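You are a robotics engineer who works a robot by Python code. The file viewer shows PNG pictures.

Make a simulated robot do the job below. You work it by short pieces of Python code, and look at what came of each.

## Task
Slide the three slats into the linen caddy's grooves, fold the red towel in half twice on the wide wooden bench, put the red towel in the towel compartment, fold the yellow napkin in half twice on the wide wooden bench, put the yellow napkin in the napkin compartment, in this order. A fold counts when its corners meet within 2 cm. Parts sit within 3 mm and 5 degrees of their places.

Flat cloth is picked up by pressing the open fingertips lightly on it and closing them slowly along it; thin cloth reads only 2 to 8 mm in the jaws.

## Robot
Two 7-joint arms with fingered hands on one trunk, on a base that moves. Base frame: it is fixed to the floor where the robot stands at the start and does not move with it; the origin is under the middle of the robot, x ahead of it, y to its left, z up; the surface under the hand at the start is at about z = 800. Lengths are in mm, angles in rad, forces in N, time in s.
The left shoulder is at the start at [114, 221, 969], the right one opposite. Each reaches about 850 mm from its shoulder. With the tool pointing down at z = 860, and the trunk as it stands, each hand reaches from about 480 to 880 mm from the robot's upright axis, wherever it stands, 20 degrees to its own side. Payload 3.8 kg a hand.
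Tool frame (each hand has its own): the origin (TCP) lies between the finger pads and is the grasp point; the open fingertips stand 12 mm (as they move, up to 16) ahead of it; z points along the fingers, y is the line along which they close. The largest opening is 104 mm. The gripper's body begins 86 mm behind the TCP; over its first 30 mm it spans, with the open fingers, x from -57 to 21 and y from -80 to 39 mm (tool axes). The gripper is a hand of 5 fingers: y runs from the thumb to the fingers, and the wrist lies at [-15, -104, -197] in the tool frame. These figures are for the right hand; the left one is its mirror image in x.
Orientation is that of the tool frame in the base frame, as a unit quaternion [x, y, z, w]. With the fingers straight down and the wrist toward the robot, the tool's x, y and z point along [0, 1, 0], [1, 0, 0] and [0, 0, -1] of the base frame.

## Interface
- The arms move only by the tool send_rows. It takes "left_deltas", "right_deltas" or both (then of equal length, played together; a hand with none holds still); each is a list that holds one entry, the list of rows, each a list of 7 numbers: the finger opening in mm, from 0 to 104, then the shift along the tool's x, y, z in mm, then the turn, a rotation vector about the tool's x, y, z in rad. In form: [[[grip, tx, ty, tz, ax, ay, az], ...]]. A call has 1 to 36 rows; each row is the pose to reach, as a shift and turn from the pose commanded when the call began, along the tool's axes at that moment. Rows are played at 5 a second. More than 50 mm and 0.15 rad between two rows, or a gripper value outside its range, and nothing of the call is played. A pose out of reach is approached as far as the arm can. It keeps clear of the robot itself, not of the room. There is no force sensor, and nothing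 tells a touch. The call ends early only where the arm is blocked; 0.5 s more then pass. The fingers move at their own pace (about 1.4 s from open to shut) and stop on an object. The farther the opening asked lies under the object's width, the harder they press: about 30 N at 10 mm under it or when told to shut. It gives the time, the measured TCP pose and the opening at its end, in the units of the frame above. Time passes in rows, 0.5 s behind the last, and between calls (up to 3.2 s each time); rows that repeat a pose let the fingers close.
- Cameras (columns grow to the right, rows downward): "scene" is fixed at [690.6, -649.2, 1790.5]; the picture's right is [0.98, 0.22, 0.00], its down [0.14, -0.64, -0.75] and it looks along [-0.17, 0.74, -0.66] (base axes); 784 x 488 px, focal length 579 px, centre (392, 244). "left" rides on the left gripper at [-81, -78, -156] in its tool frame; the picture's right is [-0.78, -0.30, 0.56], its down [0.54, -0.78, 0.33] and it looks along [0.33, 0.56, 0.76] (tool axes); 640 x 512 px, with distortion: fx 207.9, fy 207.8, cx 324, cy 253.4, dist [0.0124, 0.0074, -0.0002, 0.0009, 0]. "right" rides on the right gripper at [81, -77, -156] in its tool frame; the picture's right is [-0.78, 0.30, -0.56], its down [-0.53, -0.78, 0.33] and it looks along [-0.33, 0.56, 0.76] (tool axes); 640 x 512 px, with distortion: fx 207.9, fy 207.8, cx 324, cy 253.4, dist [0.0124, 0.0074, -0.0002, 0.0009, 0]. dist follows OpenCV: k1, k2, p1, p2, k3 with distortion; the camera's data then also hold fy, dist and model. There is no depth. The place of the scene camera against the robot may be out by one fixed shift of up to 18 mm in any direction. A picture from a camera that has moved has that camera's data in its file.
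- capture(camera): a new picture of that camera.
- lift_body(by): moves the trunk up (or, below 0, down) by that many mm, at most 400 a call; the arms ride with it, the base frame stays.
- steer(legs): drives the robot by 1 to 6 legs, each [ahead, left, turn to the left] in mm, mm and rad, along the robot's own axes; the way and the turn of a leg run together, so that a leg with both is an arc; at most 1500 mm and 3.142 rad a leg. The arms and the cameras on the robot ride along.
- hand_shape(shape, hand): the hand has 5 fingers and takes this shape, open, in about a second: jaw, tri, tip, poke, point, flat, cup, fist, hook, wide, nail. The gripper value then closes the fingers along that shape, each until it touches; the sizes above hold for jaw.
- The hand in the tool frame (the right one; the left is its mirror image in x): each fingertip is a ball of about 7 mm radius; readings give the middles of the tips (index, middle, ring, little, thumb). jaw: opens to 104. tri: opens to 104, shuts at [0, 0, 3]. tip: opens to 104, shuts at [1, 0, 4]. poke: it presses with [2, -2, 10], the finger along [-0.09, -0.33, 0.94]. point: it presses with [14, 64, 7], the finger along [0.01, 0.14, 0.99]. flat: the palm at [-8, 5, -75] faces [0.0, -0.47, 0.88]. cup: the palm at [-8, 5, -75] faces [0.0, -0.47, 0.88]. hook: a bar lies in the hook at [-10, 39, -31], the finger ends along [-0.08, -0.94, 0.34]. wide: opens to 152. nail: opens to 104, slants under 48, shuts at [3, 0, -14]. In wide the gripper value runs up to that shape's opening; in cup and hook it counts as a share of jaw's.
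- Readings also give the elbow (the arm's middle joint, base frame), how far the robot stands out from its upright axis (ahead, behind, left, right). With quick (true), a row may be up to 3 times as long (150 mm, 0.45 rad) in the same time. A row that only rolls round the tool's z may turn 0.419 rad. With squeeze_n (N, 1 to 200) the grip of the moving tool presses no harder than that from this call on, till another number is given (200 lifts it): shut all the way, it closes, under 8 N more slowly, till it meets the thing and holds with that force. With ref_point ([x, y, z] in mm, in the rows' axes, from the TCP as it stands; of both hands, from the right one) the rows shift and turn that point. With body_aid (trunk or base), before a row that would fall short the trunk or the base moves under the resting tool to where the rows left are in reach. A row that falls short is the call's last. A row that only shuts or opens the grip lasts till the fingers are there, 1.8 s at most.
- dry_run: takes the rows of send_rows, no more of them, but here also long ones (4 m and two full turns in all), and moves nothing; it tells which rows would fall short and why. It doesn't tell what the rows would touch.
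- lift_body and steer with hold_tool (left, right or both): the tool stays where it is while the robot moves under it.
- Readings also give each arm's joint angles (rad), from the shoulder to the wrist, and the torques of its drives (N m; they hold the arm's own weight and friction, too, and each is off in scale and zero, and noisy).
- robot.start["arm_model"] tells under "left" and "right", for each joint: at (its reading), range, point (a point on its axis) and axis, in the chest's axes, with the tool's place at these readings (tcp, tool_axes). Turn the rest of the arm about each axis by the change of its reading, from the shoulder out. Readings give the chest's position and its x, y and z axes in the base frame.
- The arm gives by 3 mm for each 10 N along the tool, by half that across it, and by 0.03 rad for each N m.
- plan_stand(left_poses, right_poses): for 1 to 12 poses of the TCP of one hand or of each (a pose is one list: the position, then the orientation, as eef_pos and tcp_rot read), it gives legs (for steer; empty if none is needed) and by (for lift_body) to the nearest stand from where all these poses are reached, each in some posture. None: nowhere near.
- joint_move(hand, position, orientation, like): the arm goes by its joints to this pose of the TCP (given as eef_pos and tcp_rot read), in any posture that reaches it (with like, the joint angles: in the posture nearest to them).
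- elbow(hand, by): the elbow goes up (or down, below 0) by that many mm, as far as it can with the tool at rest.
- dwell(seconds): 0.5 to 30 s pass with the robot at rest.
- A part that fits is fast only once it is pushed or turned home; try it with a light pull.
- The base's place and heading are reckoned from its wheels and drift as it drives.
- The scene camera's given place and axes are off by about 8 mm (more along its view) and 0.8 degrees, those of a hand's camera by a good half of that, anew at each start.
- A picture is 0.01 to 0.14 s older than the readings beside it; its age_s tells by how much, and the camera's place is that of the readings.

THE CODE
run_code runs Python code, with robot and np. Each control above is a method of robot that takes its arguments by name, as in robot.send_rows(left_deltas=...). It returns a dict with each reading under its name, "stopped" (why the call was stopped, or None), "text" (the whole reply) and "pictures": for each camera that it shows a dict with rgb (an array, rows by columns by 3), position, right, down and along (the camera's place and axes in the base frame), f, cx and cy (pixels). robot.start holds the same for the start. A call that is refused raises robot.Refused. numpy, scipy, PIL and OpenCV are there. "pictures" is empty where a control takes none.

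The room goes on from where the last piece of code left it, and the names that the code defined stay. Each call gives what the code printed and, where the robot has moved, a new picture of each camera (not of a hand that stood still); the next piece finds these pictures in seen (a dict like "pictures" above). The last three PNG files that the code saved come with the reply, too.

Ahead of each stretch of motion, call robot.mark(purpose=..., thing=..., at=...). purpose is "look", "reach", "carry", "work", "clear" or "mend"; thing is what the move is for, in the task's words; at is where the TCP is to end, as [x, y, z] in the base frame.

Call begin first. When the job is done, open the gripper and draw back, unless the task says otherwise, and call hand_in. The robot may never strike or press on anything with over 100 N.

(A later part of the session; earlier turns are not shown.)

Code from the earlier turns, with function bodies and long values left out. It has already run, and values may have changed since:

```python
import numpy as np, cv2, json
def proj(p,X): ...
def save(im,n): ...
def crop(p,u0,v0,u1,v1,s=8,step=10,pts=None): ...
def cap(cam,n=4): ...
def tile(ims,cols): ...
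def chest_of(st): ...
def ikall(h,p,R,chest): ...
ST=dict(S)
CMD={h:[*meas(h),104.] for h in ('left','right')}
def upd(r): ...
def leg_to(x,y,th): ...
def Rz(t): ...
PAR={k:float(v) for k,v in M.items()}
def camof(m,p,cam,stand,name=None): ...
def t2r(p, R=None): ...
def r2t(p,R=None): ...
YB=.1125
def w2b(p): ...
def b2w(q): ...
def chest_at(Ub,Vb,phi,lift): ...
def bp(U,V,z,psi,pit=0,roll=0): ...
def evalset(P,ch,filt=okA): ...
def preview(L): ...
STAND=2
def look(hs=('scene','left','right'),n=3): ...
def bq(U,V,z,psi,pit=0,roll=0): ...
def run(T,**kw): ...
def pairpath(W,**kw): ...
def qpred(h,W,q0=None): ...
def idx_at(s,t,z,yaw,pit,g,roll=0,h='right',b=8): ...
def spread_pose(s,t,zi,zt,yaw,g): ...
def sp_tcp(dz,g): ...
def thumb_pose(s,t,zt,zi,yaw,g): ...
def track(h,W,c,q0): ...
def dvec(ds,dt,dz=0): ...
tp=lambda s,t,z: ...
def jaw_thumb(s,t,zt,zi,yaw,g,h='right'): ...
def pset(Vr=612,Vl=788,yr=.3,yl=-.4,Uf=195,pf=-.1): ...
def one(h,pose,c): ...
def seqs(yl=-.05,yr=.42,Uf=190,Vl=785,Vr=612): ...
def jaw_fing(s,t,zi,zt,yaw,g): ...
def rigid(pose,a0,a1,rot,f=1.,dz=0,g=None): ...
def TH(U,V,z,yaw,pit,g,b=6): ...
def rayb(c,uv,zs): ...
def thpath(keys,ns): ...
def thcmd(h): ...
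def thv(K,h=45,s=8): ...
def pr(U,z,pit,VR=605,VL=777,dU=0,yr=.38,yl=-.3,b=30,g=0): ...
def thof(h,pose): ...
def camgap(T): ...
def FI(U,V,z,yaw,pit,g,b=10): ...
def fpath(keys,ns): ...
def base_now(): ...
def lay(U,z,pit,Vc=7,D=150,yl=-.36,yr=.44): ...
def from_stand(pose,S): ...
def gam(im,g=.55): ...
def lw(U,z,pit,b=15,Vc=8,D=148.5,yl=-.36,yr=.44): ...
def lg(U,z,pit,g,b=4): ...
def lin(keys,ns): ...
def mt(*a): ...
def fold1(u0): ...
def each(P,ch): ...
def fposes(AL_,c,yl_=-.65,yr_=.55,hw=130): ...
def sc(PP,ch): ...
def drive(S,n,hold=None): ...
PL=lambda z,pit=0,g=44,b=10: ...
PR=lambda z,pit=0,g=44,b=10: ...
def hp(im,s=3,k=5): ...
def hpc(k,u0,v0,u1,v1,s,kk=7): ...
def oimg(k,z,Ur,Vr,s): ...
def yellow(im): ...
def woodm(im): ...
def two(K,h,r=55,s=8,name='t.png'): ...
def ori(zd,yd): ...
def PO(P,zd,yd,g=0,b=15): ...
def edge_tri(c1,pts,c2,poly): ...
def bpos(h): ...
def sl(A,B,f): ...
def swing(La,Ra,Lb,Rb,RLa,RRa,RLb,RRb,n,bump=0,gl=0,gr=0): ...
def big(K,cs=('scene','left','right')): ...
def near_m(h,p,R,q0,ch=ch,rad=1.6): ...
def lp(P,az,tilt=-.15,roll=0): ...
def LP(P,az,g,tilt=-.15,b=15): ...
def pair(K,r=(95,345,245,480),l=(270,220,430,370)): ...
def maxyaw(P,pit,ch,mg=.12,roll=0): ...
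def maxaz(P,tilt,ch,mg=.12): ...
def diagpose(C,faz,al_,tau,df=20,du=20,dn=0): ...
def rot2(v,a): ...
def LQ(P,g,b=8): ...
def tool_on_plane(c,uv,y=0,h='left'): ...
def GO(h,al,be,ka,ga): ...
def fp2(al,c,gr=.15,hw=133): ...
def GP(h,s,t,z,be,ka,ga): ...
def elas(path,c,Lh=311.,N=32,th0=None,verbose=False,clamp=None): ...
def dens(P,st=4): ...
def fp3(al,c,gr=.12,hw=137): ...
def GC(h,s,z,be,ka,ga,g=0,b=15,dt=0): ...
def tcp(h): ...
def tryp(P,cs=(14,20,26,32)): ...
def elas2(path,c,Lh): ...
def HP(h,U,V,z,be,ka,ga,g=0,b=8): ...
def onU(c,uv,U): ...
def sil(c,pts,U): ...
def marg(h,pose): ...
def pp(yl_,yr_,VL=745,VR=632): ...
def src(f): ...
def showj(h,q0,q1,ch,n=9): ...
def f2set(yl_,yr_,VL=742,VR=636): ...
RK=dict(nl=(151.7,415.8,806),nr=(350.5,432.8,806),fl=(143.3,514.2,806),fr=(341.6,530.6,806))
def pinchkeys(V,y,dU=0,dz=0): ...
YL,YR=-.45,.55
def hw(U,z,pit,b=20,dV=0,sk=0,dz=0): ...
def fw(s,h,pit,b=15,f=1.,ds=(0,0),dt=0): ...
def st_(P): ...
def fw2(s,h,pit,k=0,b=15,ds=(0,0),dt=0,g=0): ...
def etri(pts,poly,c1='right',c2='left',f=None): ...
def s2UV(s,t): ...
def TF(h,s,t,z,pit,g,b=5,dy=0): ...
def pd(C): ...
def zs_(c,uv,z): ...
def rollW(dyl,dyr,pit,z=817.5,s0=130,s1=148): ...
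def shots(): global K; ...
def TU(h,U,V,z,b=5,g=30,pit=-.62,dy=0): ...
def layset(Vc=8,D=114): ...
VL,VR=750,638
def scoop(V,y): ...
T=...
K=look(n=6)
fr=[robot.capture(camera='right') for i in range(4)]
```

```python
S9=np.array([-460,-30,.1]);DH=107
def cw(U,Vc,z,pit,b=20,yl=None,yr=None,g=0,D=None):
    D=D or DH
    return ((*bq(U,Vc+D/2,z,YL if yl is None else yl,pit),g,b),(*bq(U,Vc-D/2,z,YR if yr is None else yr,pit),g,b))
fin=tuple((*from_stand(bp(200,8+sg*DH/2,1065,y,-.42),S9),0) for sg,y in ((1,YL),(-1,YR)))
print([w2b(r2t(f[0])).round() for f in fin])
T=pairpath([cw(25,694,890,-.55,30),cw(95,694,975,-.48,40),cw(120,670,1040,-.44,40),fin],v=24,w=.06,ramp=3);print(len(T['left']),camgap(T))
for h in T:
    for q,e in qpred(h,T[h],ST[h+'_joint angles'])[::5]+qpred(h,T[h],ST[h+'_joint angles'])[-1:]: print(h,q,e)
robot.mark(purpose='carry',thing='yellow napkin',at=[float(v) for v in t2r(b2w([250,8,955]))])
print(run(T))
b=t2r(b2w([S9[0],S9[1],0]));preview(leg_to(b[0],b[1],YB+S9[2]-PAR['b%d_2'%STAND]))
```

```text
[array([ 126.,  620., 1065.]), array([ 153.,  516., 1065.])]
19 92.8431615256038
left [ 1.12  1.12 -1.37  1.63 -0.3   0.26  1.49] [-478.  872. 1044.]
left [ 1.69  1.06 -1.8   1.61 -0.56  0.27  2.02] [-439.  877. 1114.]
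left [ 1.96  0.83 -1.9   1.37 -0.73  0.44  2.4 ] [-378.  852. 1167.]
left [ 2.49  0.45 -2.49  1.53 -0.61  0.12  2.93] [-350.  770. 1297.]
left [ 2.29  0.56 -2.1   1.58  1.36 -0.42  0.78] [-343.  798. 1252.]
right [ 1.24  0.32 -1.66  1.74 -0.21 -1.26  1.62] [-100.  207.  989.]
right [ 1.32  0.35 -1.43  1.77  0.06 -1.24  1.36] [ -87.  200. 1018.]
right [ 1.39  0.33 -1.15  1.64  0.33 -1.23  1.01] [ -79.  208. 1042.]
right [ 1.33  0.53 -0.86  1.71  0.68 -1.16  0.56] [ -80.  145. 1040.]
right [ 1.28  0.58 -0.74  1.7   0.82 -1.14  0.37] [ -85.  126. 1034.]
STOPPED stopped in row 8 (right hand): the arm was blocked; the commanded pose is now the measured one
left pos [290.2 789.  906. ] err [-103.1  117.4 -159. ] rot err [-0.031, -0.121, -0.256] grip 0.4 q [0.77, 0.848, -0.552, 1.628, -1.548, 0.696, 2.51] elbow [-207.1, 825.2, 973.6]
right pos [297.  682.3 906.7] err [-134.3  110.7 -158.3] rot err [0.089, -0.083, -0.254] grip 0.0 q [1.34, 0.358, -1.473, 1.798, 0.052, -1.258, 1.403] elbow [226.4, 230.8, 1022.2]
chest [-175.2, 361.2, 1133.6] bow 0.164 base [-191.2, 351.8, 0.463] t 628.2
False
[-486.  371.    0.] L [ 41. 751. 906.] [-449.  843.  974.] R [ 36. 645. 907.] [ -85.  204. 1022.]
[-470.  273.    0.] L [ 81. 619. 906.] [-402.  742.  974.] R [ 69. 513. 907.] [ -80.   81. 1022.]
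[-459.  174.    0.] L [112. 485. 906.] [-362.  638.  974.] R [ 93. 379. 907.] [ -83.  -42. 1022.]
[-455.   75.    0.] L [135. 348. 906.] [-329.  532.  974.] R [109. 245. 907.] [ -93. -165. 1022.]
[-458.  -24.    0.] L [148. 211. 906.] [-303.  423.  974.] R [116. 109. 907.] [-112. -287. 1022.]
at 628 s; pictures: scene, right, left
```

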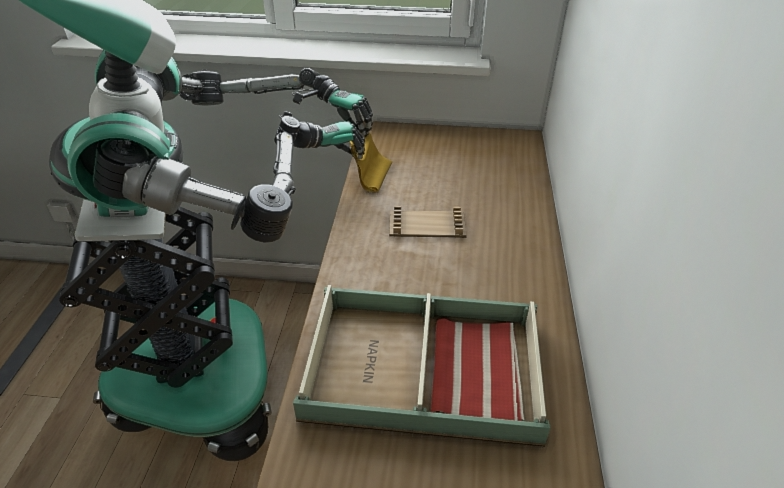

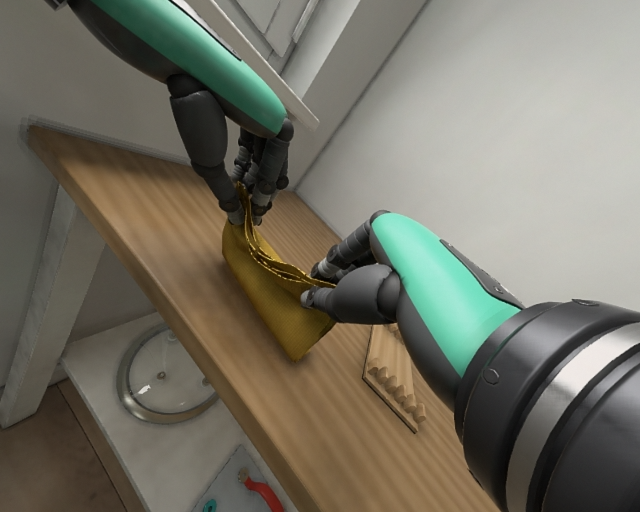

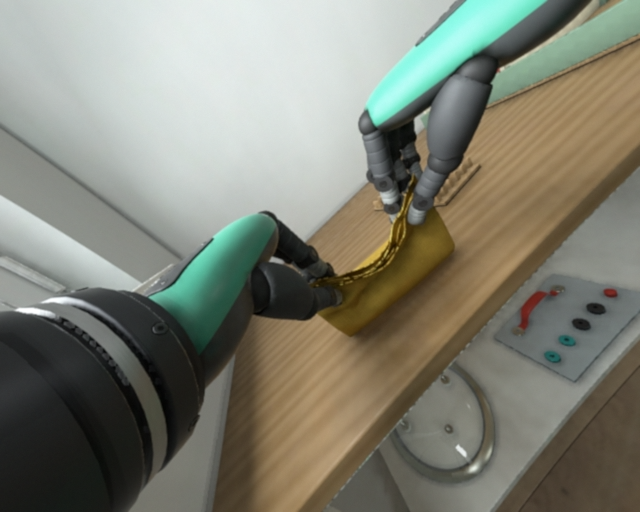

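```python
print(ST.get('text','')[:2500])
K=look(n=3);big(K,('scene',));print(tcp('left'),tcp('right'),camgap(dict(left=[CMD['left']],right=[CMD['right']])))
for i in range(4,10): print(i+1,[w2b(r2t(T[h][i][0])).round() for h in T],round(camgap({h:[T[h][i]] for h in T})))
print(ST['left_joint torques'],ST['right_joint torques'])
```

```text
time: 628.2
left_eef_pos: [290.2, 789.0, 906.0]
left_tcp_rot: [0.787, 0.555, 0.153, 0.221]
left_grip_width: 0.4
left_shape: jaw
left_fingertips: [[-5.8, 6.0, 5.0], [8.6, 5.8, 5.5], [28.0, -0.4, 0.8], [42.3, 2.1, -12.9], [-2.3, -8.9, 5.1]]
left_joint angles: [0.77, 0.848, -0.552, 1.628, -1.548, 0.696, 2.51]
left_joint torques: [13.56, 5.16, 6.94, 3.84, 0.38, -1.01, -0.16]
left_elbow: [-207.1, 825.2, 973.6]
right_eef_pos: [297.0, 682.3, 906.7]
right_tcp_rot: [0.425, 0.865, 0.241, 0.116]
right_grip_width: 0.0
right_shape: jaw
right_fingertips: [[6.1, 7.5, 5.2], [-12.2, 3.8, 4.5], [-27.6, -0.7, 0.5], [-42.9, 1.1, -12.1], [1.5, -7.9, 4.8]]
right_joint angles: [1.34, 0.358, -1.473, 1.798, 0.052, -1.258, 1.403]
right_joint torques: [14.19, 0.15, 7.72, 2.61, -0.96, -0.02, 0.12]
right_elbow: [226.4, 230.8, 1022.2]
left joints allow a turn about the tool's z of: [6.283, -0.175]
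right joints allow a turn about the tool's z of: [1.571, -1.222]
trunk travel left (down, up): [-207.0, 250.0]
robot x, y, heading: [-191.2, 351.8, 0.463]
stands out: [665.0, 386.0, 509.0, 352.0]
chest position: [-175.2, 361.2, 1133.6]
chest axes: [[0.8832, 0.4399, -0.1628], [-0.446, 0.895, -0.0009], [0.1453, 0.0734, 0.9867]]
stopped in row 8 (right hand): the arm was blocked; the commanded pose is now the measured one
[ 35.8 747.7 906. ] [ 31.1 640.9 906.7] 106.30727393213235
5 [array([ 29., 748., 892.]), array([ 29., 640., 892.])] 106
6 [array([ 42., 748., 911.]), array([ 42., 640., 911.])] 104
7 [array([ 56., 748., 928.]), array([ 56., 640., 928.])] 103
8 [array([ 71., 748., 945.]), array([ 71., 640., 945.])] 102
9 [array([ 84., 746., 963.]), array([ 84., 639., 963.])] 100
10 [array([ 96., 743., 982.]), array([ 96., 636., 982.])] 99
[13.56, 5.16, 6.94, 3.84, 0.38, -1.01, -0.16] [14.19, 0.15, 7.72, 2.61, -0.96, -0.02, 0.12]
at 629 s; pictures: s.png
```

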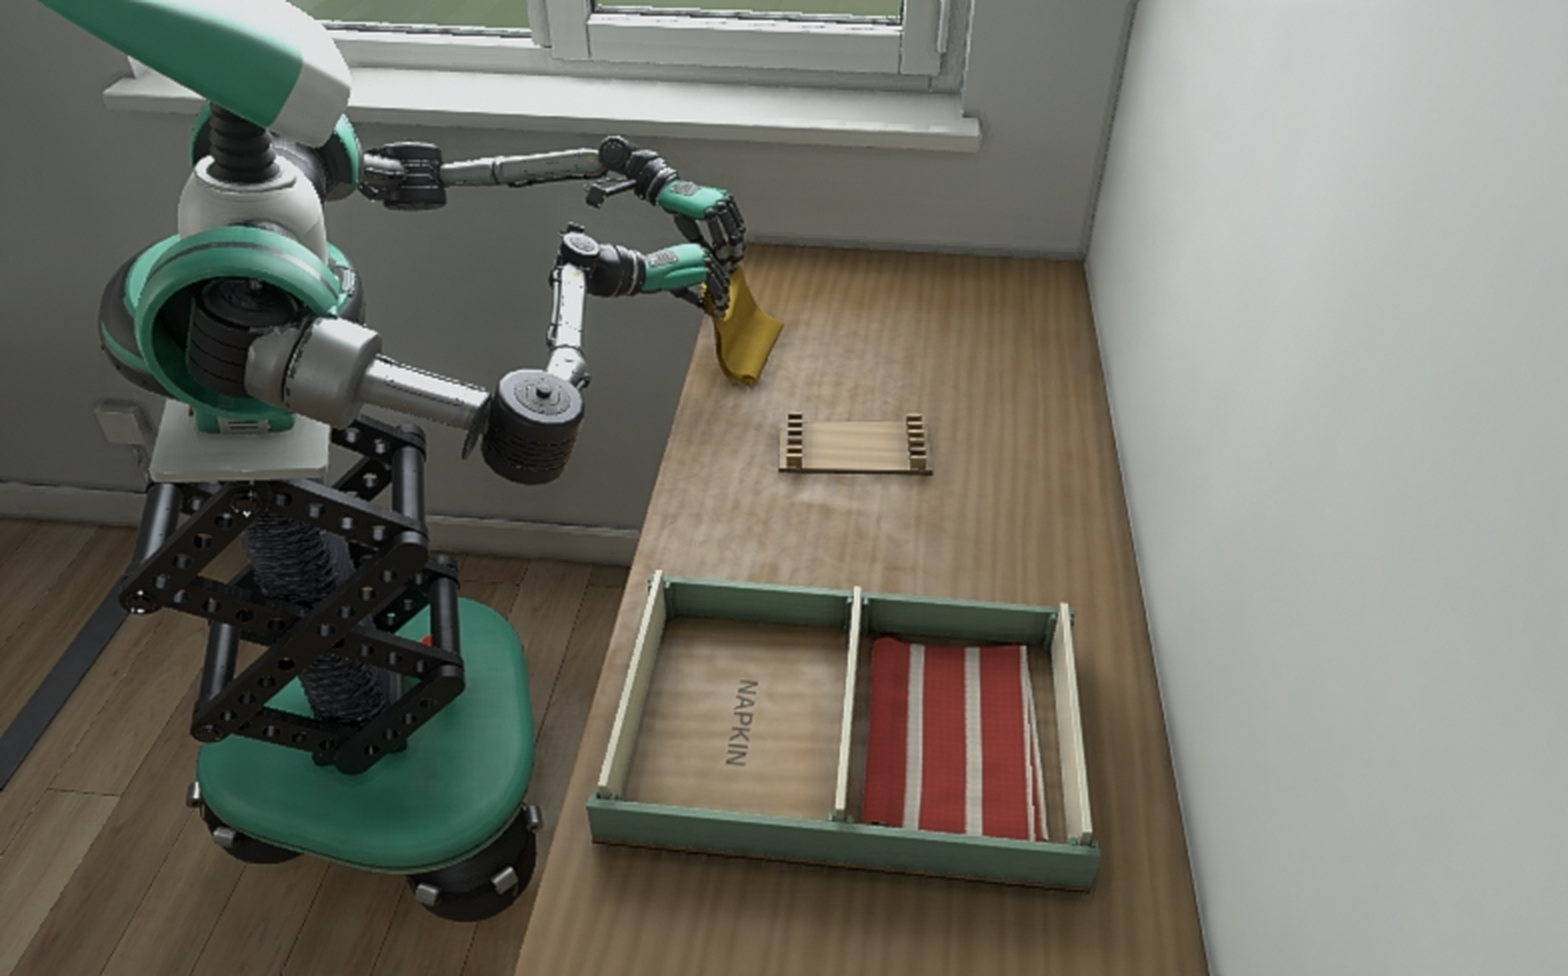

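```python
okB=lambda Q,el:(Q[:,5]>0.15)&(Q[:,6]>0)&(Q[:,0]>.1)&(Q[:,1]<1.3)&((w2b(el)[:,2]>930)|(w2b(el)[:,0]<-80))
Lset=[p for p in layset() if p[0]=='left'];Rset=[p for p in layset() if p[0]=='right']
out=[]
for Ub in (-460,-420):
  for Vb in (-180,-120,-60,0,60):
    for ph in (0,.1,.2,.3,.4):
        c=chest_at(Ub,Vb,ph,130);ml=evalset(Lset,c,okB);mr=evalset(Rset,c)
        out.append((round(float(min(ml.min(),mr.min())),2),Ub,Vb,ph,ml.round(2).tolist(),round(float(mr.min()),2)))
out.sort(reverse=True)
for o in out[:12]: print(o)
c=chest_at(-460,-30,.1,130)
for h,(p,R) in Lset[1:4]:
    Q,el=ikall(h,p,R,c);k=(Q[:,0]>0)&(Q[:,1]<1.3)
    for q,e in list(zip(Q[k],el[k]))[::5]: print(q.round(2),w2b(e).round())
    print()
```

```text
(0.35, -460, -180, 0.3, [0.43, 0.43, 0.37, 0.41, 0.35], 0.7)
(0.34, -420, -180, 0.4, [0.45, 0.49, 0.37, 0.4, 0.34], 0.47)
(0.34, -460, -180, 0.2, [0.37, 0.47, 0.37, 0.39, 0.34], 0.81)
(0.32, -420, -180, 0.3, [0.38, 0.41, 0.36, 0.39, 0.32], 0.56)
(0.32, -460, -180, 0.1, [0.32, 0.39, 0.36, 0.39, 0.33], 0.64)
(0.31, -420, -180, 0.2, [0.32, 0.38, 0.36, 0.39, 0.31], 0.66)
(0.31, -460, -180, 0, [0.31, 0.39, 0.36, 0.4, 0.34], 0.45)
(0.3, -420, -180, 0.1, [0.3, 0.37, 0.35, 0.39, 0.32], 0.73)
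(0.29, -420, -180, 0, [0.29, 0.36, 0.35, 0.39, 0.31], 0.57)
(0.26, -460, -120, 0.4, [0.26, 0.26, 0.3, 0.34, 0.28], 0.49)
(0.25, -420, -120, 0.4, [0.33, 0.35, 0.27, 0.3, 0.25], 0.35)
(0.25, -460, -120, 0.3, [0.33, 0.4, 0.26, 0.3, 0.25], 0.58)
[ 0.98 -0.19 -0.04  1.25 -2.83  1.12  2.72] [-197.  162.  956.]
[ 1.03  0.07 -0.39  1.25 -2.59  1.02  2.97] [-192.  229.  964.]
[ 1.48  0.47 -1.29  1.25 -2.11  0.64 -2.82] [-177.  327. 1070.]
[ 1.78  0.48 -1.77  1.25 -1.93  0.42 -2.61] [-172.  330. 1137.]
[ 2.04  0.37 -2.22  1.25 -1.77  0.19 -2.39] [-169.  304. 1200.]
[ 0.98 -0.3   0.09  1.25  0.21 -1.14 -0.52] [-199.  135.  961.]
[ 1.   -0.03 -0.25  1.25  0.46 -1.06 -0.27] [-194.  203.  957.]
[ 1.11  0.21 -0.6   1.25  0.69 -0.93 -0.03] [-188.  265.  983.]
[ 1.31  0.4  -1.01  1.25  0.91 -0.76  0.2 ] [-181.  311. 1032.]
[ 1.6   0.49 -1.48  1.25  1.1  -0.56  0.41] [-174.  332. 1097.]
[ 1.89  0.45 -1.96  1.25  1.28 -0.33  0.61] [-170.  323. 1164.]
[ 2.13  0.29 -2.39  1.25  1.38 -0.1   0.88] [-169.  287. 1221.]

[ 0.67 -0.13 -0.14  1.63 -2.85  1.22  2.79] [-261.  168.  892.]
[ 0.96  0.46 -0.77  1.63 -2.49  0.94 -2.89] [-235.  327.  956.]
[ 1.29  0.64 -1.23  1.63 -2.37  0.75 -2.59] [-218.  370. 1032.]
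[ 1.71  0.67 -1.77  1.63 -2.34  0.53 -2.23] [-202.  377. 1119.]
[ 2.07  0.52 -2.26  1.63 -2.53  0.33 -1.68] [-191.  346. 1201.]
[ 0.66 -0.2  -0.08  1.63  0.25 -1.24 -0.41] [-263.  151.  893.]
[ 0.73  0.12 -0.36  1.63  0.45 -1.13 -0.1 ] [-253.  239.  901.]
[ 0.91  0.41 -0.69  1.63  0.63 -0.98  0.19] [-238.  314.  944.]
[ 1.21  0.62 -1.13  1.63  0.75 -0.79  0.49] [-221.  364. 1015.]
[ 1.62  0.68 -1.66  1.63  0.8  -0.57  0.83] [-205.  378. 1101.]
[ 2.01  0.56 -2.17  1.63  0.68 -0.37  1.32] [-192.  355. 1185.]
[ 2.26  0.32 -2.57  1.63  0.07 -0.24  2.29] [-186.  297. 1253.]

[ 0.55 -0.14 -0.14  1.69 -2.85  1.34  2.7 ] [-289.  165.  874.]
[ 0.65  0.19 -0.42  1.69 -2.62  1.22  3.  ] [-277.  255.  887.]
[ 1.19  0.67 -1.21  1.69 -2.28  0.82 -2.74] [-233.  375. 1012.]
[ 1.63  0.7  -1.77  1.69 -2.2   0.58 -2.44] [-209.  383. 1099.]
[ 2.01  0.55 -2.26  1.69 -2.29  0.33 -2.  ] [-191.  352. 1183.]
[ 0.54 -0.27 -0.03  1.69  0.2  -1.37 -0.56] [-291.  129.  880.]
[ 0.6   0.06 -0.3   1.69  0.44 -1.27 -0.26] [-283.  220.  878.]
[ 0.75  0.37 -0.61  1.69  0.64 -1.11  0.03] [-265.  303.  913.]
[ 1.03  0.61 -1.01  1.69  0.81 -0.91  0.3 ] [-242.  361.  979.]
[ 1.45  0.71 -1.54  1.69  0.92 -0.67  0.58] [-218.  385. 1064.]
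[ 1.87  0.63 -2.08  1.69  0.92 -0.43  0.93] [-197.  369. 1151.]
[ 2.17  0.4  -2.5   1.69  0.51 -0.21  1.69] [-183.  317. 1225.]
at 629 s; pictures: none, as the robot has not moved
```

```python
ch8=chest_of(ST)
def pw(U,Vc,z,rot,pit,b=20,g=0):
    d=np.array([-np.sin(rot),np.cos(rot)])*DH/2
    return ((*bq(U+d[0],Vc+d[1],z,YL+rot,pit),g,b),(*bq(U-d[0],Vc-d[1],z,YR+rot,pit),g,b))
for a in [(33,694,906,0,-.53),(60,694,965,0,-.5),(60,694,965,0,-.6),(60,670,975,.1,-.55),(60,650,980,.2,-.55),(60,630,980,.3,-.55),(70,600,990,.3,-.5),(60,694,975,.3,-.55)]:
    L=pw(*a)[0];Q,el=ikall('left',L[0],L[1],ch8);k=(Q[:,0]>0)&(Q[:,1]<1.4)&(Q[:,2]<.5);Q=Q[k];el=el[k]
    s=''
    for q5 in (-.6,0,.6):
        i=np.abs(Q[:,4]-q5).argmin();s+=' | %s z%d'%(Q[i].round(2),el[i][2])
    print(a,s)
```

```text
(33, 694, 906, 0, -0.53)  | [ 1.69  1.08 -1.81  1.64 -0.57  0.26  2.01] z1112 | [ 1.94  1.03 -2.14  1.64  0.03  0.23  1.53] z1146 | [ 2.13  0.94 -2.41  1.64  0.61  0.27  1.06] z1178
(60, 694, 965, 0, -0.5)  | [ 1.92  0.99 -1.94  1.56 -0.65  0.34  2.24] z1150 | [ 2.2   0.89 -2.34  1.56  0.07  0.29  1.69] z1198 | [ 0.89 -0.17  0.42  1.56  0.6  -1.6  -0.94] z929
(60, 694, 965, 0, -0.6)  | [ 1.73  1.05 -1.73  1.58 -0.59  0.31  2.09] z1121 | [ 1.97  1.01 -2.05  1.58 -0.09  0.27  1.7 ] z1155 | [ 2.23  0.88 -2.44  1.58  0.67  0.32  1.11] z1202
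(60, 670, 975, 0.1, -0.55)  | [ 2.2   0.96 -2.27  1.74 -0.34  0.06  2.11] z1192 | [ 2.2   0.96 -2.27  1.74 -0.34  0.06  2.11] z1192 | [ 0.76 -0.16  0.3   1.74  0.61 -1.49 -0.78] z904
(60, 650, 980, 0.2, -0.55)  | [ 2.4   0.84 -2.51  1.86 -0.38 -0.16  2.34] z1237 | [ 2.33  0.9  -2.41  1.86 -0.01 -0.15  1.91] z1220 | [ 0.66 -0.07  0.13  1.86  0.58 -1.36 -0.55] z885
(60, 630, 980, 0.3, -0.55)  | [ 2.42  0.81 -2.49  1.97  0.02 -0.35  2.02] z1244 | [ 2.42  0.81 -2.49  1.97  0.02 -0.35  2.02] z1244 | [ 1.75  1.04 -1.69  1.97  0.61 -0.49  1.03] z1126
(70, 600, 990, 0.3, -0.5)  | [ 2.5   0.63 -2.55  1.95  0.13 -0.35  2.1 ] z1280 | [ 2.5   0.63 -2.55  1.95  0.13 -0.35  2.1 ] z1280 | [ 2.12  0.89 -2.06  1.95  0.6  -0.48  1.3 ] z1190
(60, 694, 975, 0.3, -0.55)  | [ 2.4   0.92 -2.52  1.86 -0.14 -0.18  2.08] z1226 | [ 2.4   0.92 -2.52  1.86 -0.14 -0.18  2.08] z1226 | [ 0.64  0.07  0.11  1.86  0.62 -1.28 -0.46] z882
at 629 s; pictures: none, as the robot has not moved
```

```python
robot.mark(purpose='mend',thing='yellow napkin',at=[float(v) for v in CMD['left'][0]])
r=upd(robot.elbow(hand='left',by=170));print(r['stopped'],ST['left_joint angles'],w2b(r2t(np.array(ST['left_elbow']))),tcp('left'),tcp('right'))
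T=pairpath([pw(55,694,945,0,-.62,15),pw(62,690,972,.03,-.67,15),pw(62,665,978,.16,-.68),pw(62,640,982,.28,-.66)],v=12,w=.03,ramp=2.5);print(len(T['left']),camgap(T))
for q,e in qpred('left',T['left'],ST['left_joint angles']): print(q,e)
print(qpred('right',T['right'],ST['right_joint angles'])[-1])
```

```text
None [1.861, 1.04, -2.051, 1.62, -0.037, 0.234, 1.569] [-438.1  874.3 1138.3] [ 36.6 746.5 904.9] [ 32.4 640.5 906.5]
17 106.60640630148592
[ 1.91  1.03 -2.11  1.62  0.08  0.24  1.48] [-434.  875. 1144.]
[ 1.92  1.02 -2.11  1.61  0.11  0.24  1.45] [-433.  875. 1146.]
[ 1.94  1.02 -2.12  1.61  0.18  0.25  1.41] [-431.  874. 1149.]
[ 1.96  1.01 -2.13  1.6   0.23  0.26  1.36] [-429.  873. 1153.]
[ 1.98  1.   -2.15  1.6   0.31  0.26  1.31] [-428.  872. 1157.]
[ 2.02  1.   -2.17  1.61  0.41  0.26  1.23] [-428.  872. 1163.]
[ 2.07  0.99 -2.21  1.63  0.56  0.24  1.11] [-428.  871. 1171.]
[ 2.02  1.02 -2.13  1.67  0.5   0.17  1.15] [-435.  874. 1162.]
[ 1.95  1.05 -2.03  1.71  0.36  0.1   1.26] [-440.  876. 1152.]
[ 1.87  1.08 -1.92  1.75 -0.36  0.03  1.95] [-445.  878. 1141.]
[ 1.92  1.07 -1.98  1.8  -0.23 -0.04  1.85] [-445.  878. 1148.]
[ 1.98  1.06 -2.04  1.83 -0.23 -0.1   1.88] [-444.  877. 1156.]
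[ 2.03  1.05 -2.1   1.87 -0.2  -0.17  1.89] [-442.  875. 1164.]
[ 2.08  1.03 -2.16  1.91 -0.17 -0.24  1.89] [-439.  874. 1172.]
[ 2.13  1.01 -2.21  1.94 -0.14 -0.3   1.9 ] [-435.  871. 1181.]
[ 2.16  0.99 -2.23  1.96 -0.12 -0.34  1.91] [-433.  869. 1186.]
[ 2.16  0.99 -2.24  1.96 -0.12 -0.35  1.91] [-432.  869. 1188.]
(array([ 1.22,  0.66, -1.16,  1.93,  0.24, -0.82,  1.  ]), array([ -97.,  107., 1017.]))
at 631 s; pictures: scene
```

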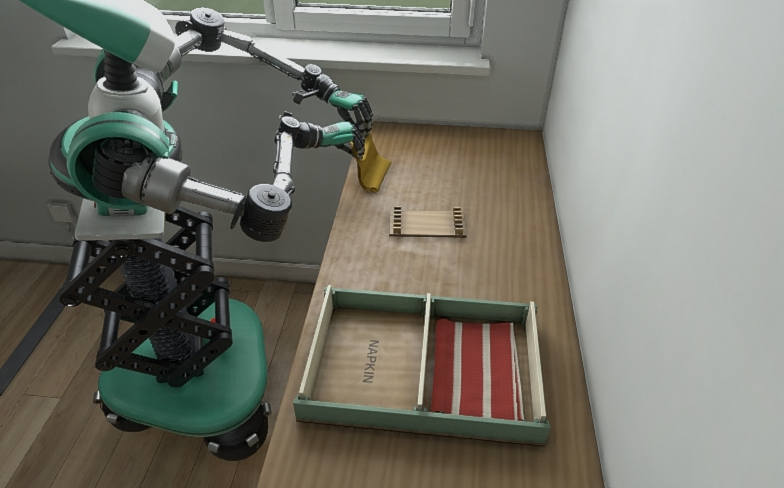

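```python
robot.mark(purpose='carry',thing='yellow napkin',at=[float(v) for v in t2r(b2w([250,8,955]))])
print(run(T))
T=pairpath([fin],v=16,w=.04,ramp=2.5);print(len(T['left']),camgap(T))
for q,e in qpred('left',T['left'],ST['left_joint angles']): print(q,e)
```

```text
left pos [308.6 733.3 980. ] err [ 1. -1. -2.] rot err [-0.002, -0.002, 0.002] grip 0.4 q [1.977, 1.047, -2.014, 1.97, 0.084, -0.356, 1.607] elbow [-192.5, 865.4, 1157.4]
right pos [350.  634.5 981.9] err [ 1.9 -0.7 -0.1] rot err [-0.002, 0.001, -0.001] grip 0.0 q [1.459, 0.714, -1.424, 1.934, 0.22, -0.782, 1.23] elbow [242.3, 129.5, 1064.8]
chest [-175.2, 360.7, 1132.9] bow 0.163 base [-191.2, 351.7, 0.463] t 635.1
True
11 93.25923582698228
[ 2.07  1.02 -2.11  1.96  0.06 -0.35  1.69] [-435.  872. 1170.]
[ 2.09  0.99 -2.11  1.94  0.15 -0.35  1.63] [-428.  869. 1176.]
[ 2.13  0.94 -2.11  1.91  0.31 -0.35  1.52] [-416.  863. 1187.]
[ 2.15  0.88 -2.1   1.88  0.47 -0.36  1.4 ] [-405.  857. 1196.]
[ 2.26  0.79 -2.2   1.84  0.54 -0.33  1.45] [-392.  842. 1223.]
[ 2.35  0.7  -2.28  1.79  0.63 -0.29  1.46] [-380.  825. 1248.]
[ 2.42  0.61 -2.35  1.74  0.76 -0.25  1.44] [-370.  805. 1269.]
[ 2.47  0.52 -2.41  1.68  0.94 -0.21  1.35] [-360.  784. 1288.]
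[ 2.56  0.37 -2.53  1.62  1.14 -0.11  1.31] [-350.  749. 1314.]
[ 2.55  0.35 -2.51  1.58  1.51 -0.12  0.95] [-346.  744. 1315.]
[ 2.55  0.34 -2.51  1.57  1.61 -0.13  0.86] [-345.  742. 1315.]
at 635 s; pictures: scene, right, left
```

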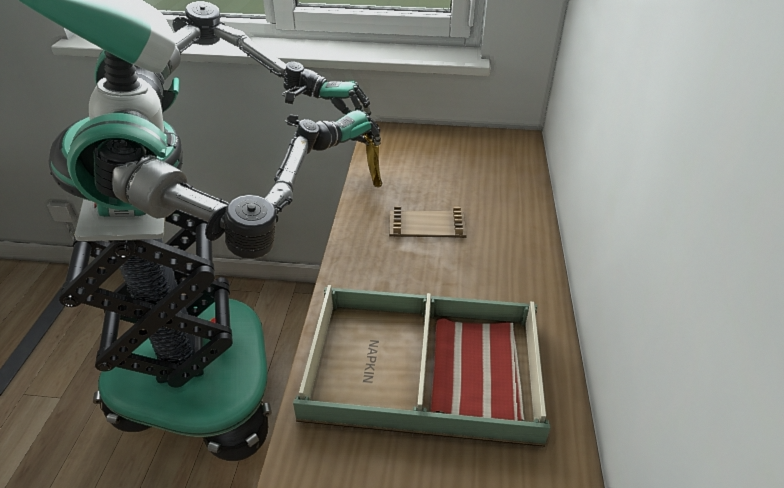

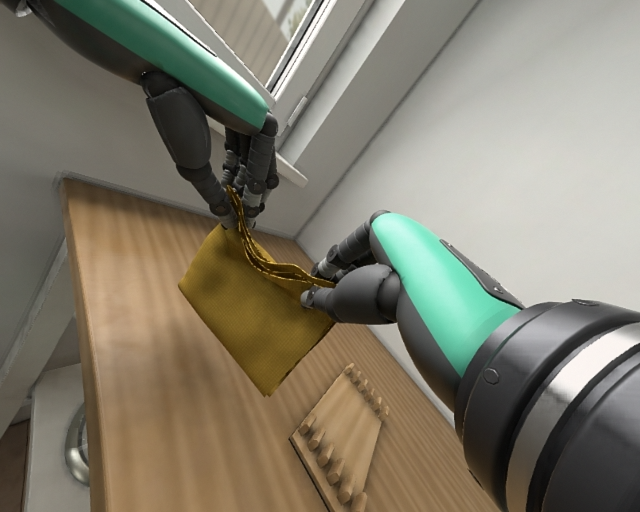

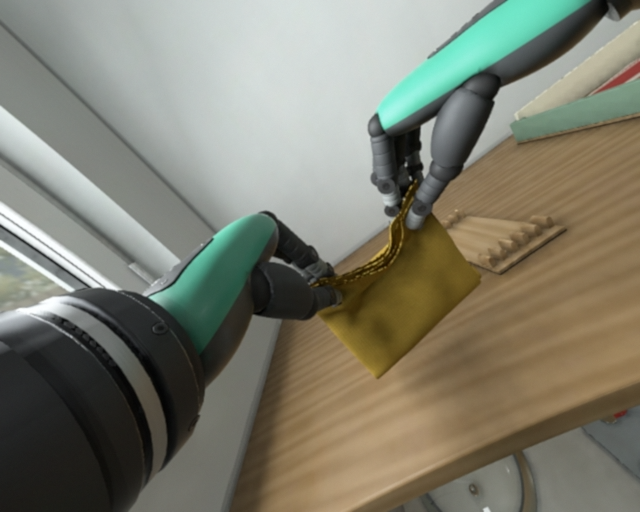

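```python
for S,U,pit in [((-460,60,0),200,-.45),((-460,60,0),170,-.5),((-460,120,-.1),190,-.5),((-460,100,-.05),190,-.48)]:
    S=np.array(S,float);f=tuple((*from_stand(bp(U,8+sg*DH/2,1058,y,pit),S),0) for sg,y in ((1,YL),(-1,YR)))
    T=pairpath([f],v=16,w=.04,ramp=2.5);o=qpred('left',T['left'],ST['left_joint angles']);o2=qpred('right',T['right'],ST['right_joint angles'])
    print(S,U,pit,[w2b(r2t(x[0])).round() for x in f],max(q[5] for q,e in o),o[-1],o2[-1],evalset(layset(),chest_at(*S,130)).min().round(2))
```

```text
[-460.   60.    0.] 200 -0.45 [array([ 128.,  596., 1058.]), array([ 166.,  495., 1058.])] -0.36 (array([ 2.17,  0.54, -1.95,  1.63,  1.01, -0.6 ,  1.1 ]), array([-329.,  797., 1229.])) (array([ 2.08,  0.85, -1.84,  1.67,  1.36, -0.5 ,  0.49]), array([ -99.,   60., 1191.])) 0.69
[-460.   60.    0.] 170 -0.5 [array([ 100.,  585., 1058.]), array([ 138.,  485., 1058.])] -0.36 (array([ 2.27,  0.59, -2.05,  1.8 ,  0.82, -0.6 ,  1.36]), array([-348.,  804., 1246.])) (array([ 2.27,  0.91, -2.06,  1.83,  1.17, -0.39,  0.77]), array([-117.,   39., 1216.])) 0.69
[-460.   120.    -0.1] 190 -0.5 [array([ 120.,  598., 1058.]), array([ 167.,  502., 1058.])] -0.36 (array([ 2.22,  0.54, -2.  ,  1.72,  0.81, -0.69,  1.38]), array([-334.,  796., 1239.])) (array([ 2.04,  0.86, -1.82,  1.63,  1.57, -0.41,  0.22]), array([ -98.,   59., 1184.])) 0.73
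[-460.    100.     -0.05] 190 -0.48 [array([ 123.,  586., 1058.]), array([ 165.,  487., 1058.])] -0.36 (array([ 2.21,  0.52, -1.99,  1.69,  0.87, -0.65,  1.3 ]), array([-329.,  792., 1238.])) (array([ 2.17,  0.87, -1.97,  1.67,  1.51, -0.38,  0.36]), array([-106.,   52., 1204.])) 0.74
at 635 s; pictures: none, as the robot has not moved
```

```python
S9=np.array([-460,60,0.]);fin=tuple((*from_stand(bp(200,8+sg*DH/2,1058,y,-.45),S9),0) for sg,y in ((1,YL),(-1,YR)))
T=pairpath([fin],v=16,w=.04,ramp=2.5);print(camgap(T))
ok=run(T)
if ok: drive(S9,9)
print(tcp('left'),tcp('right'))
```

```text
96.39023404279773
left pos [ 401.1  646.1 1057.1] err [ 2.5 -1.7 -0.9] rot err [-0.002, -0.002, 0.002] grip 0.4 q [2.36, 0.459, -2.185, 1.635, 1.026, -0.468, 1.281] elbow [-76.2, 774.5, 1267.0]
right pos [ 448.4  550.3 1056.1] err [ 2.  -1.8 -1.9] rot err [0.006, 0.003, 0.0] grip 0.0 q [1.843, 0.881, -1.525, 1.672, 1.281, -0.637, 0.424] elbow [236.4, 87.7, 1148.8]
chest [-172.5, 360.1, 1130.5] bow 0.167 base [-191.2, 351.7, 0.463] t 638.1
[-24.560687212609622, -306.90343318288683, -0.35509128215212393]
[-486.  371.    0.] L [ 136.  597. 1057.] [-324.  778. 1267.] R [ 172.  496. 1056.] [ -91.   61. 1149.]
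[-469.  296.    0.] L [ 170.  466. 1057.] [-272.  687. 1267.] R [ 198.  363. 1056.] [-103.  -48. 1149.]
[-458.  220.    0.] L [ 194.  332. 1057.] [-227.  592. 1267.] R [ 211.  227. 1056.] [-124. -156. 1149.]
[-454.  143.    0.] L [ 205.  197. 1057.] [-191.  493. 1267.] R [ 213.   91. 1056.] [-155. -261. 1149.]
[-458.   66.    0.] L [ 204.   62. 1057.] [-164.  392. 1267.] R [ 203.  -45. 1056.] [-195. -362. 1149.]
None
(np.float64(-455.3787789653119), np.float64(65.75513439873485), -0.002908717847876094)
[ 200.8   58.7 1056.5] [ 199.4  -46.9 1055.2]
at 641 s; pictures: scene, right, left
```

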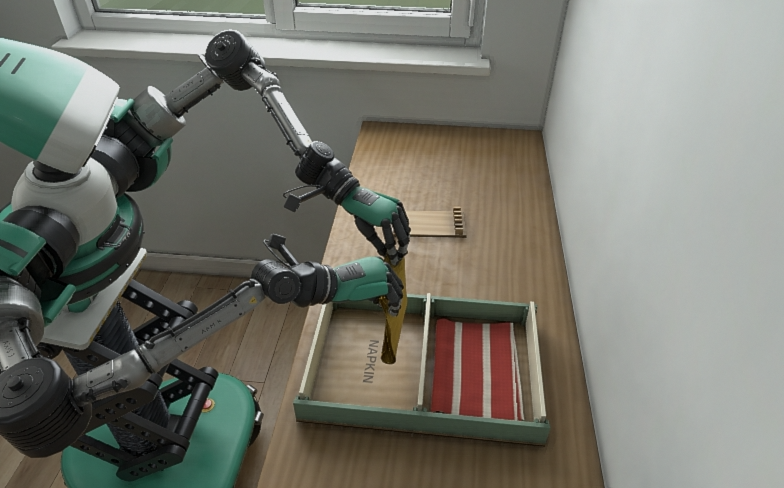

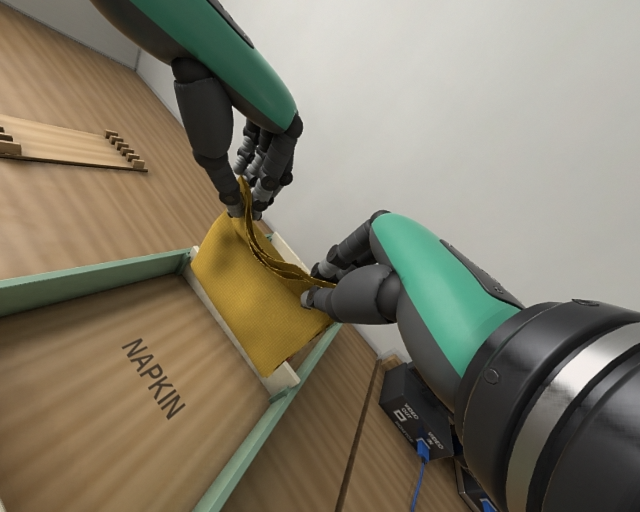

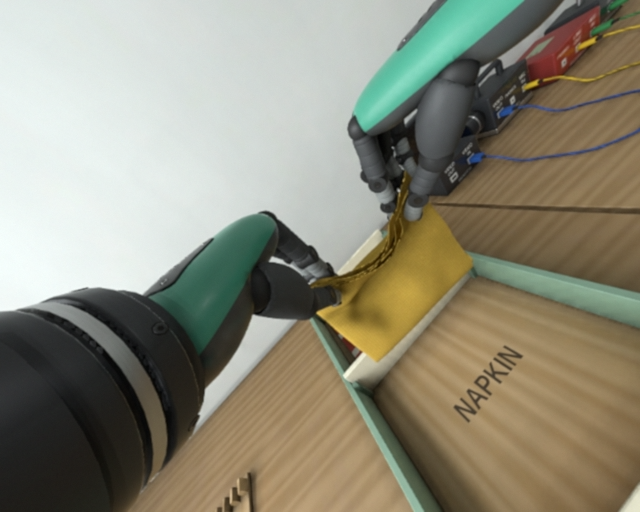

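```python
print(STAND, tcp('left'), tcp('right'))
```

```text
9 [ 200.8   58.7 1056.5] [ 199.4  -46.9 1055.2]
at 641 s; pictures: none, as the robot has not moved
```

```python
RAW={c:cap(c,5) for c in ('scene','left','right')}
K={c:camof(PAR,RAW[c],c,STAND) for c in RAW}
big(K)
for c in ('left','right'):
    print(c,[proj(K[c],b2w(np.array(X,float))).round(1) for X in [(269,-131.2,876),(267.9,145,876)]])
print(RK)
```

```text
left [array([460. , 246.7]), array([347. , 374.5])]
right [array([301.5, 384.6]), array([197.4, 248.7])]
{'nl': (151.7, 415.8, 806), 'nr': (350.5, 432.8, 806), 'fl': (143.3, 514.2, 806), 'fr': (341.6, 530.6, 806)}
at 641 s; pictures: s.png, l.png, r.png
```

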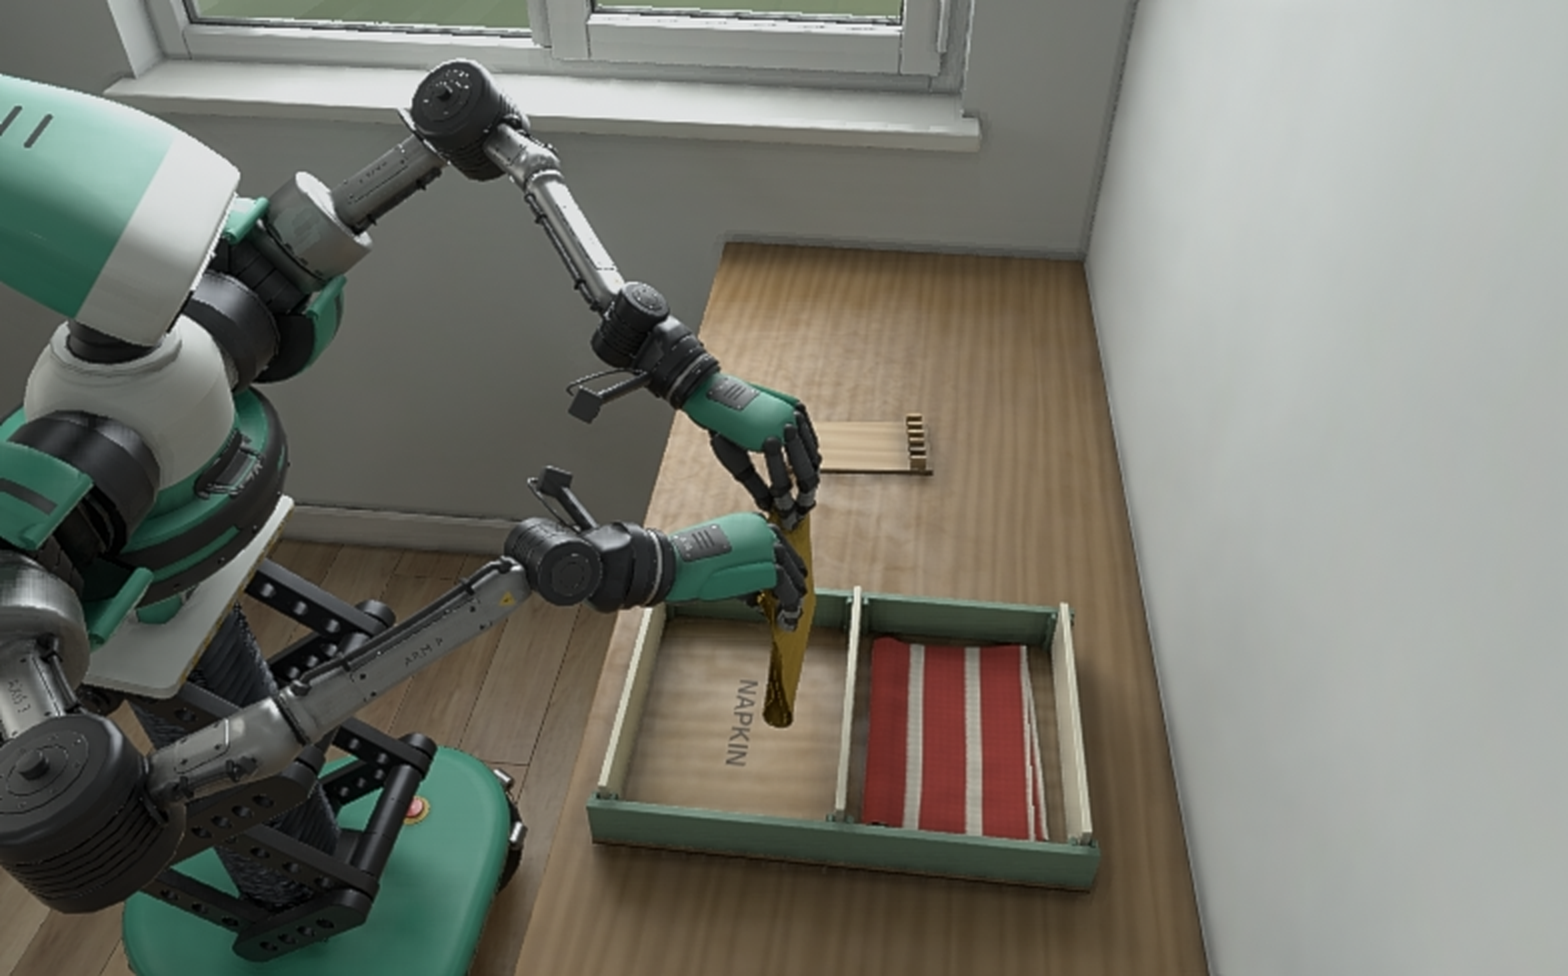

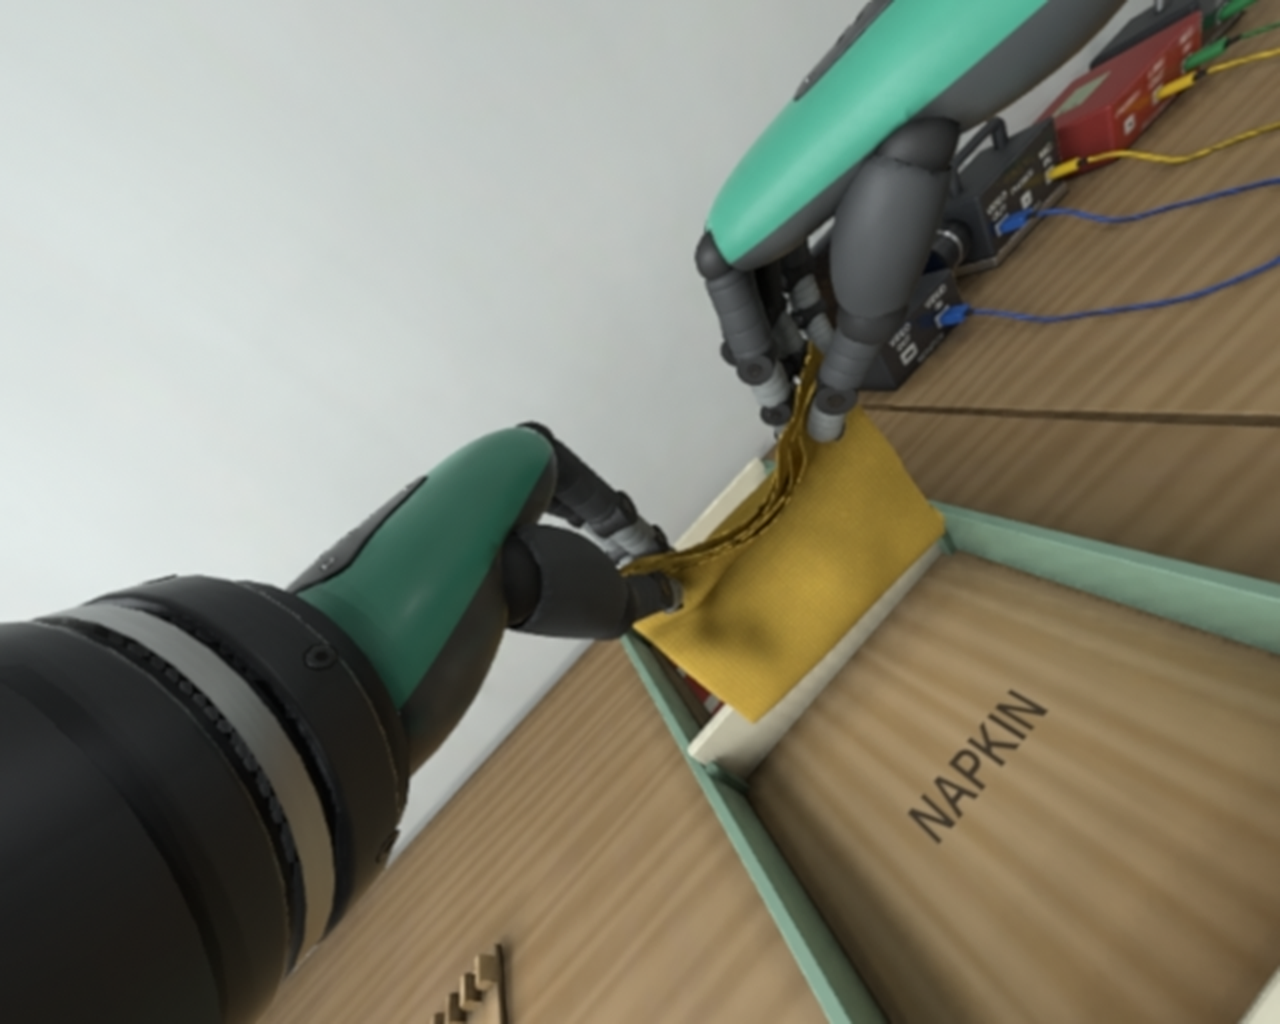

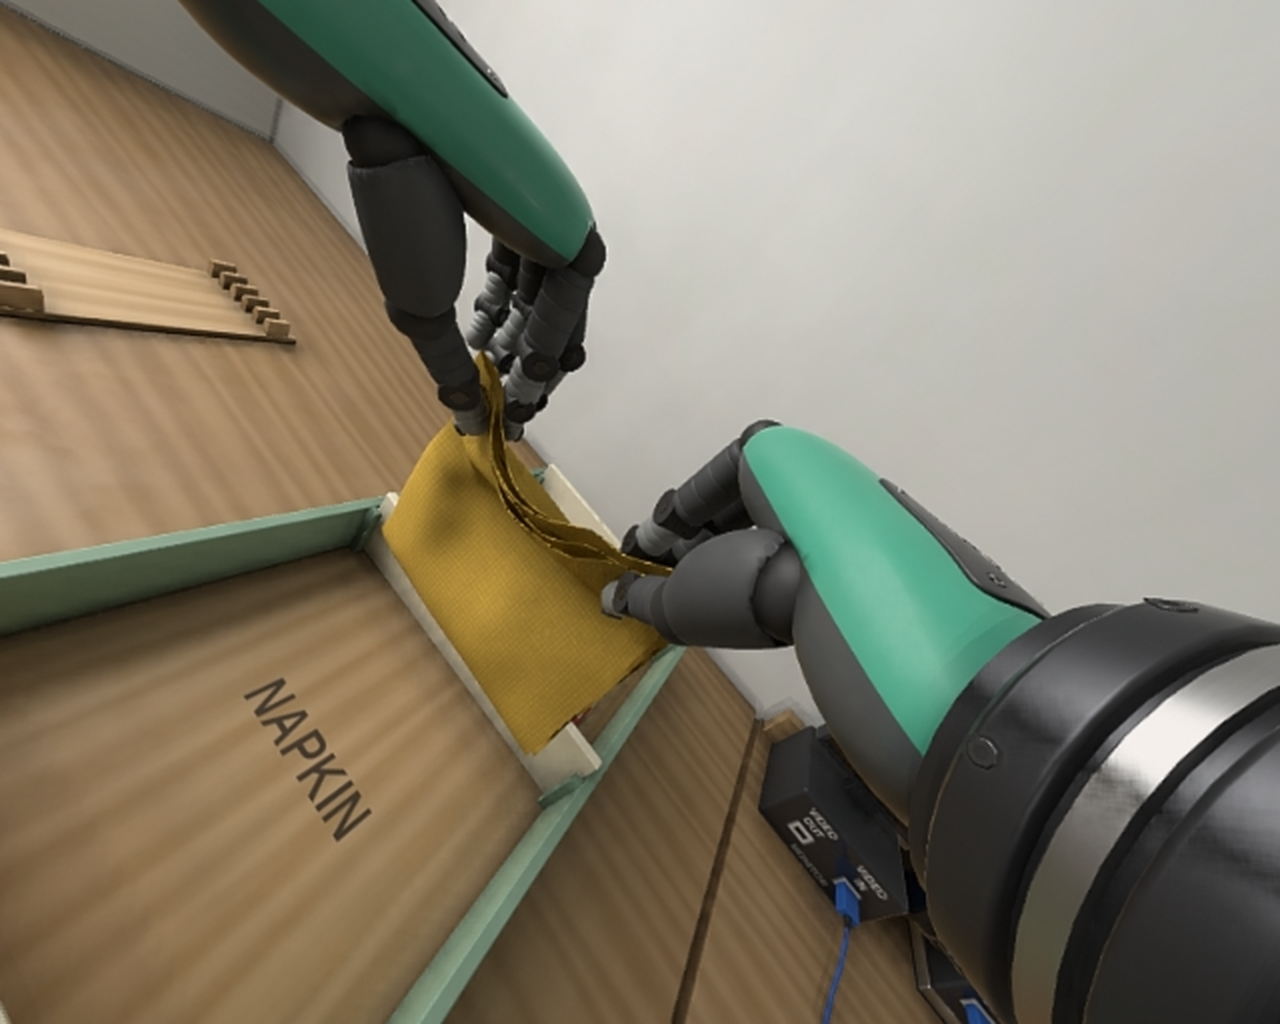

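```python
P=[b2w(np.array(X,float)) for X in [(269,-131.2,876),(267.9,145,876),RK['nr']]]
ims=[crop(K['left'],325,355,385,405,s=10,pts=proj(K['left'],P)),crop(K['right'],275,355,335,405,s=10,pts=proj(K['right'],P)),crop(K['right'],170,230,230,280,s=10,pts=proj(K['right'],P)),crop(K['right'],115,140,175,190,s=10,pts=proj(K['right'],P))]
save(tile(ims,2),'a.png')
print(proj(K['right'],P),proj(K['left'],P))
```

```text
[[301.51 384.64]
 [197.43 248.71]
 [150.32 171.16]] [[460.03 246.68]
 [347.01 374.47]
 [249.12 469.9 ]]
at 641 s; pictures: a.png
```

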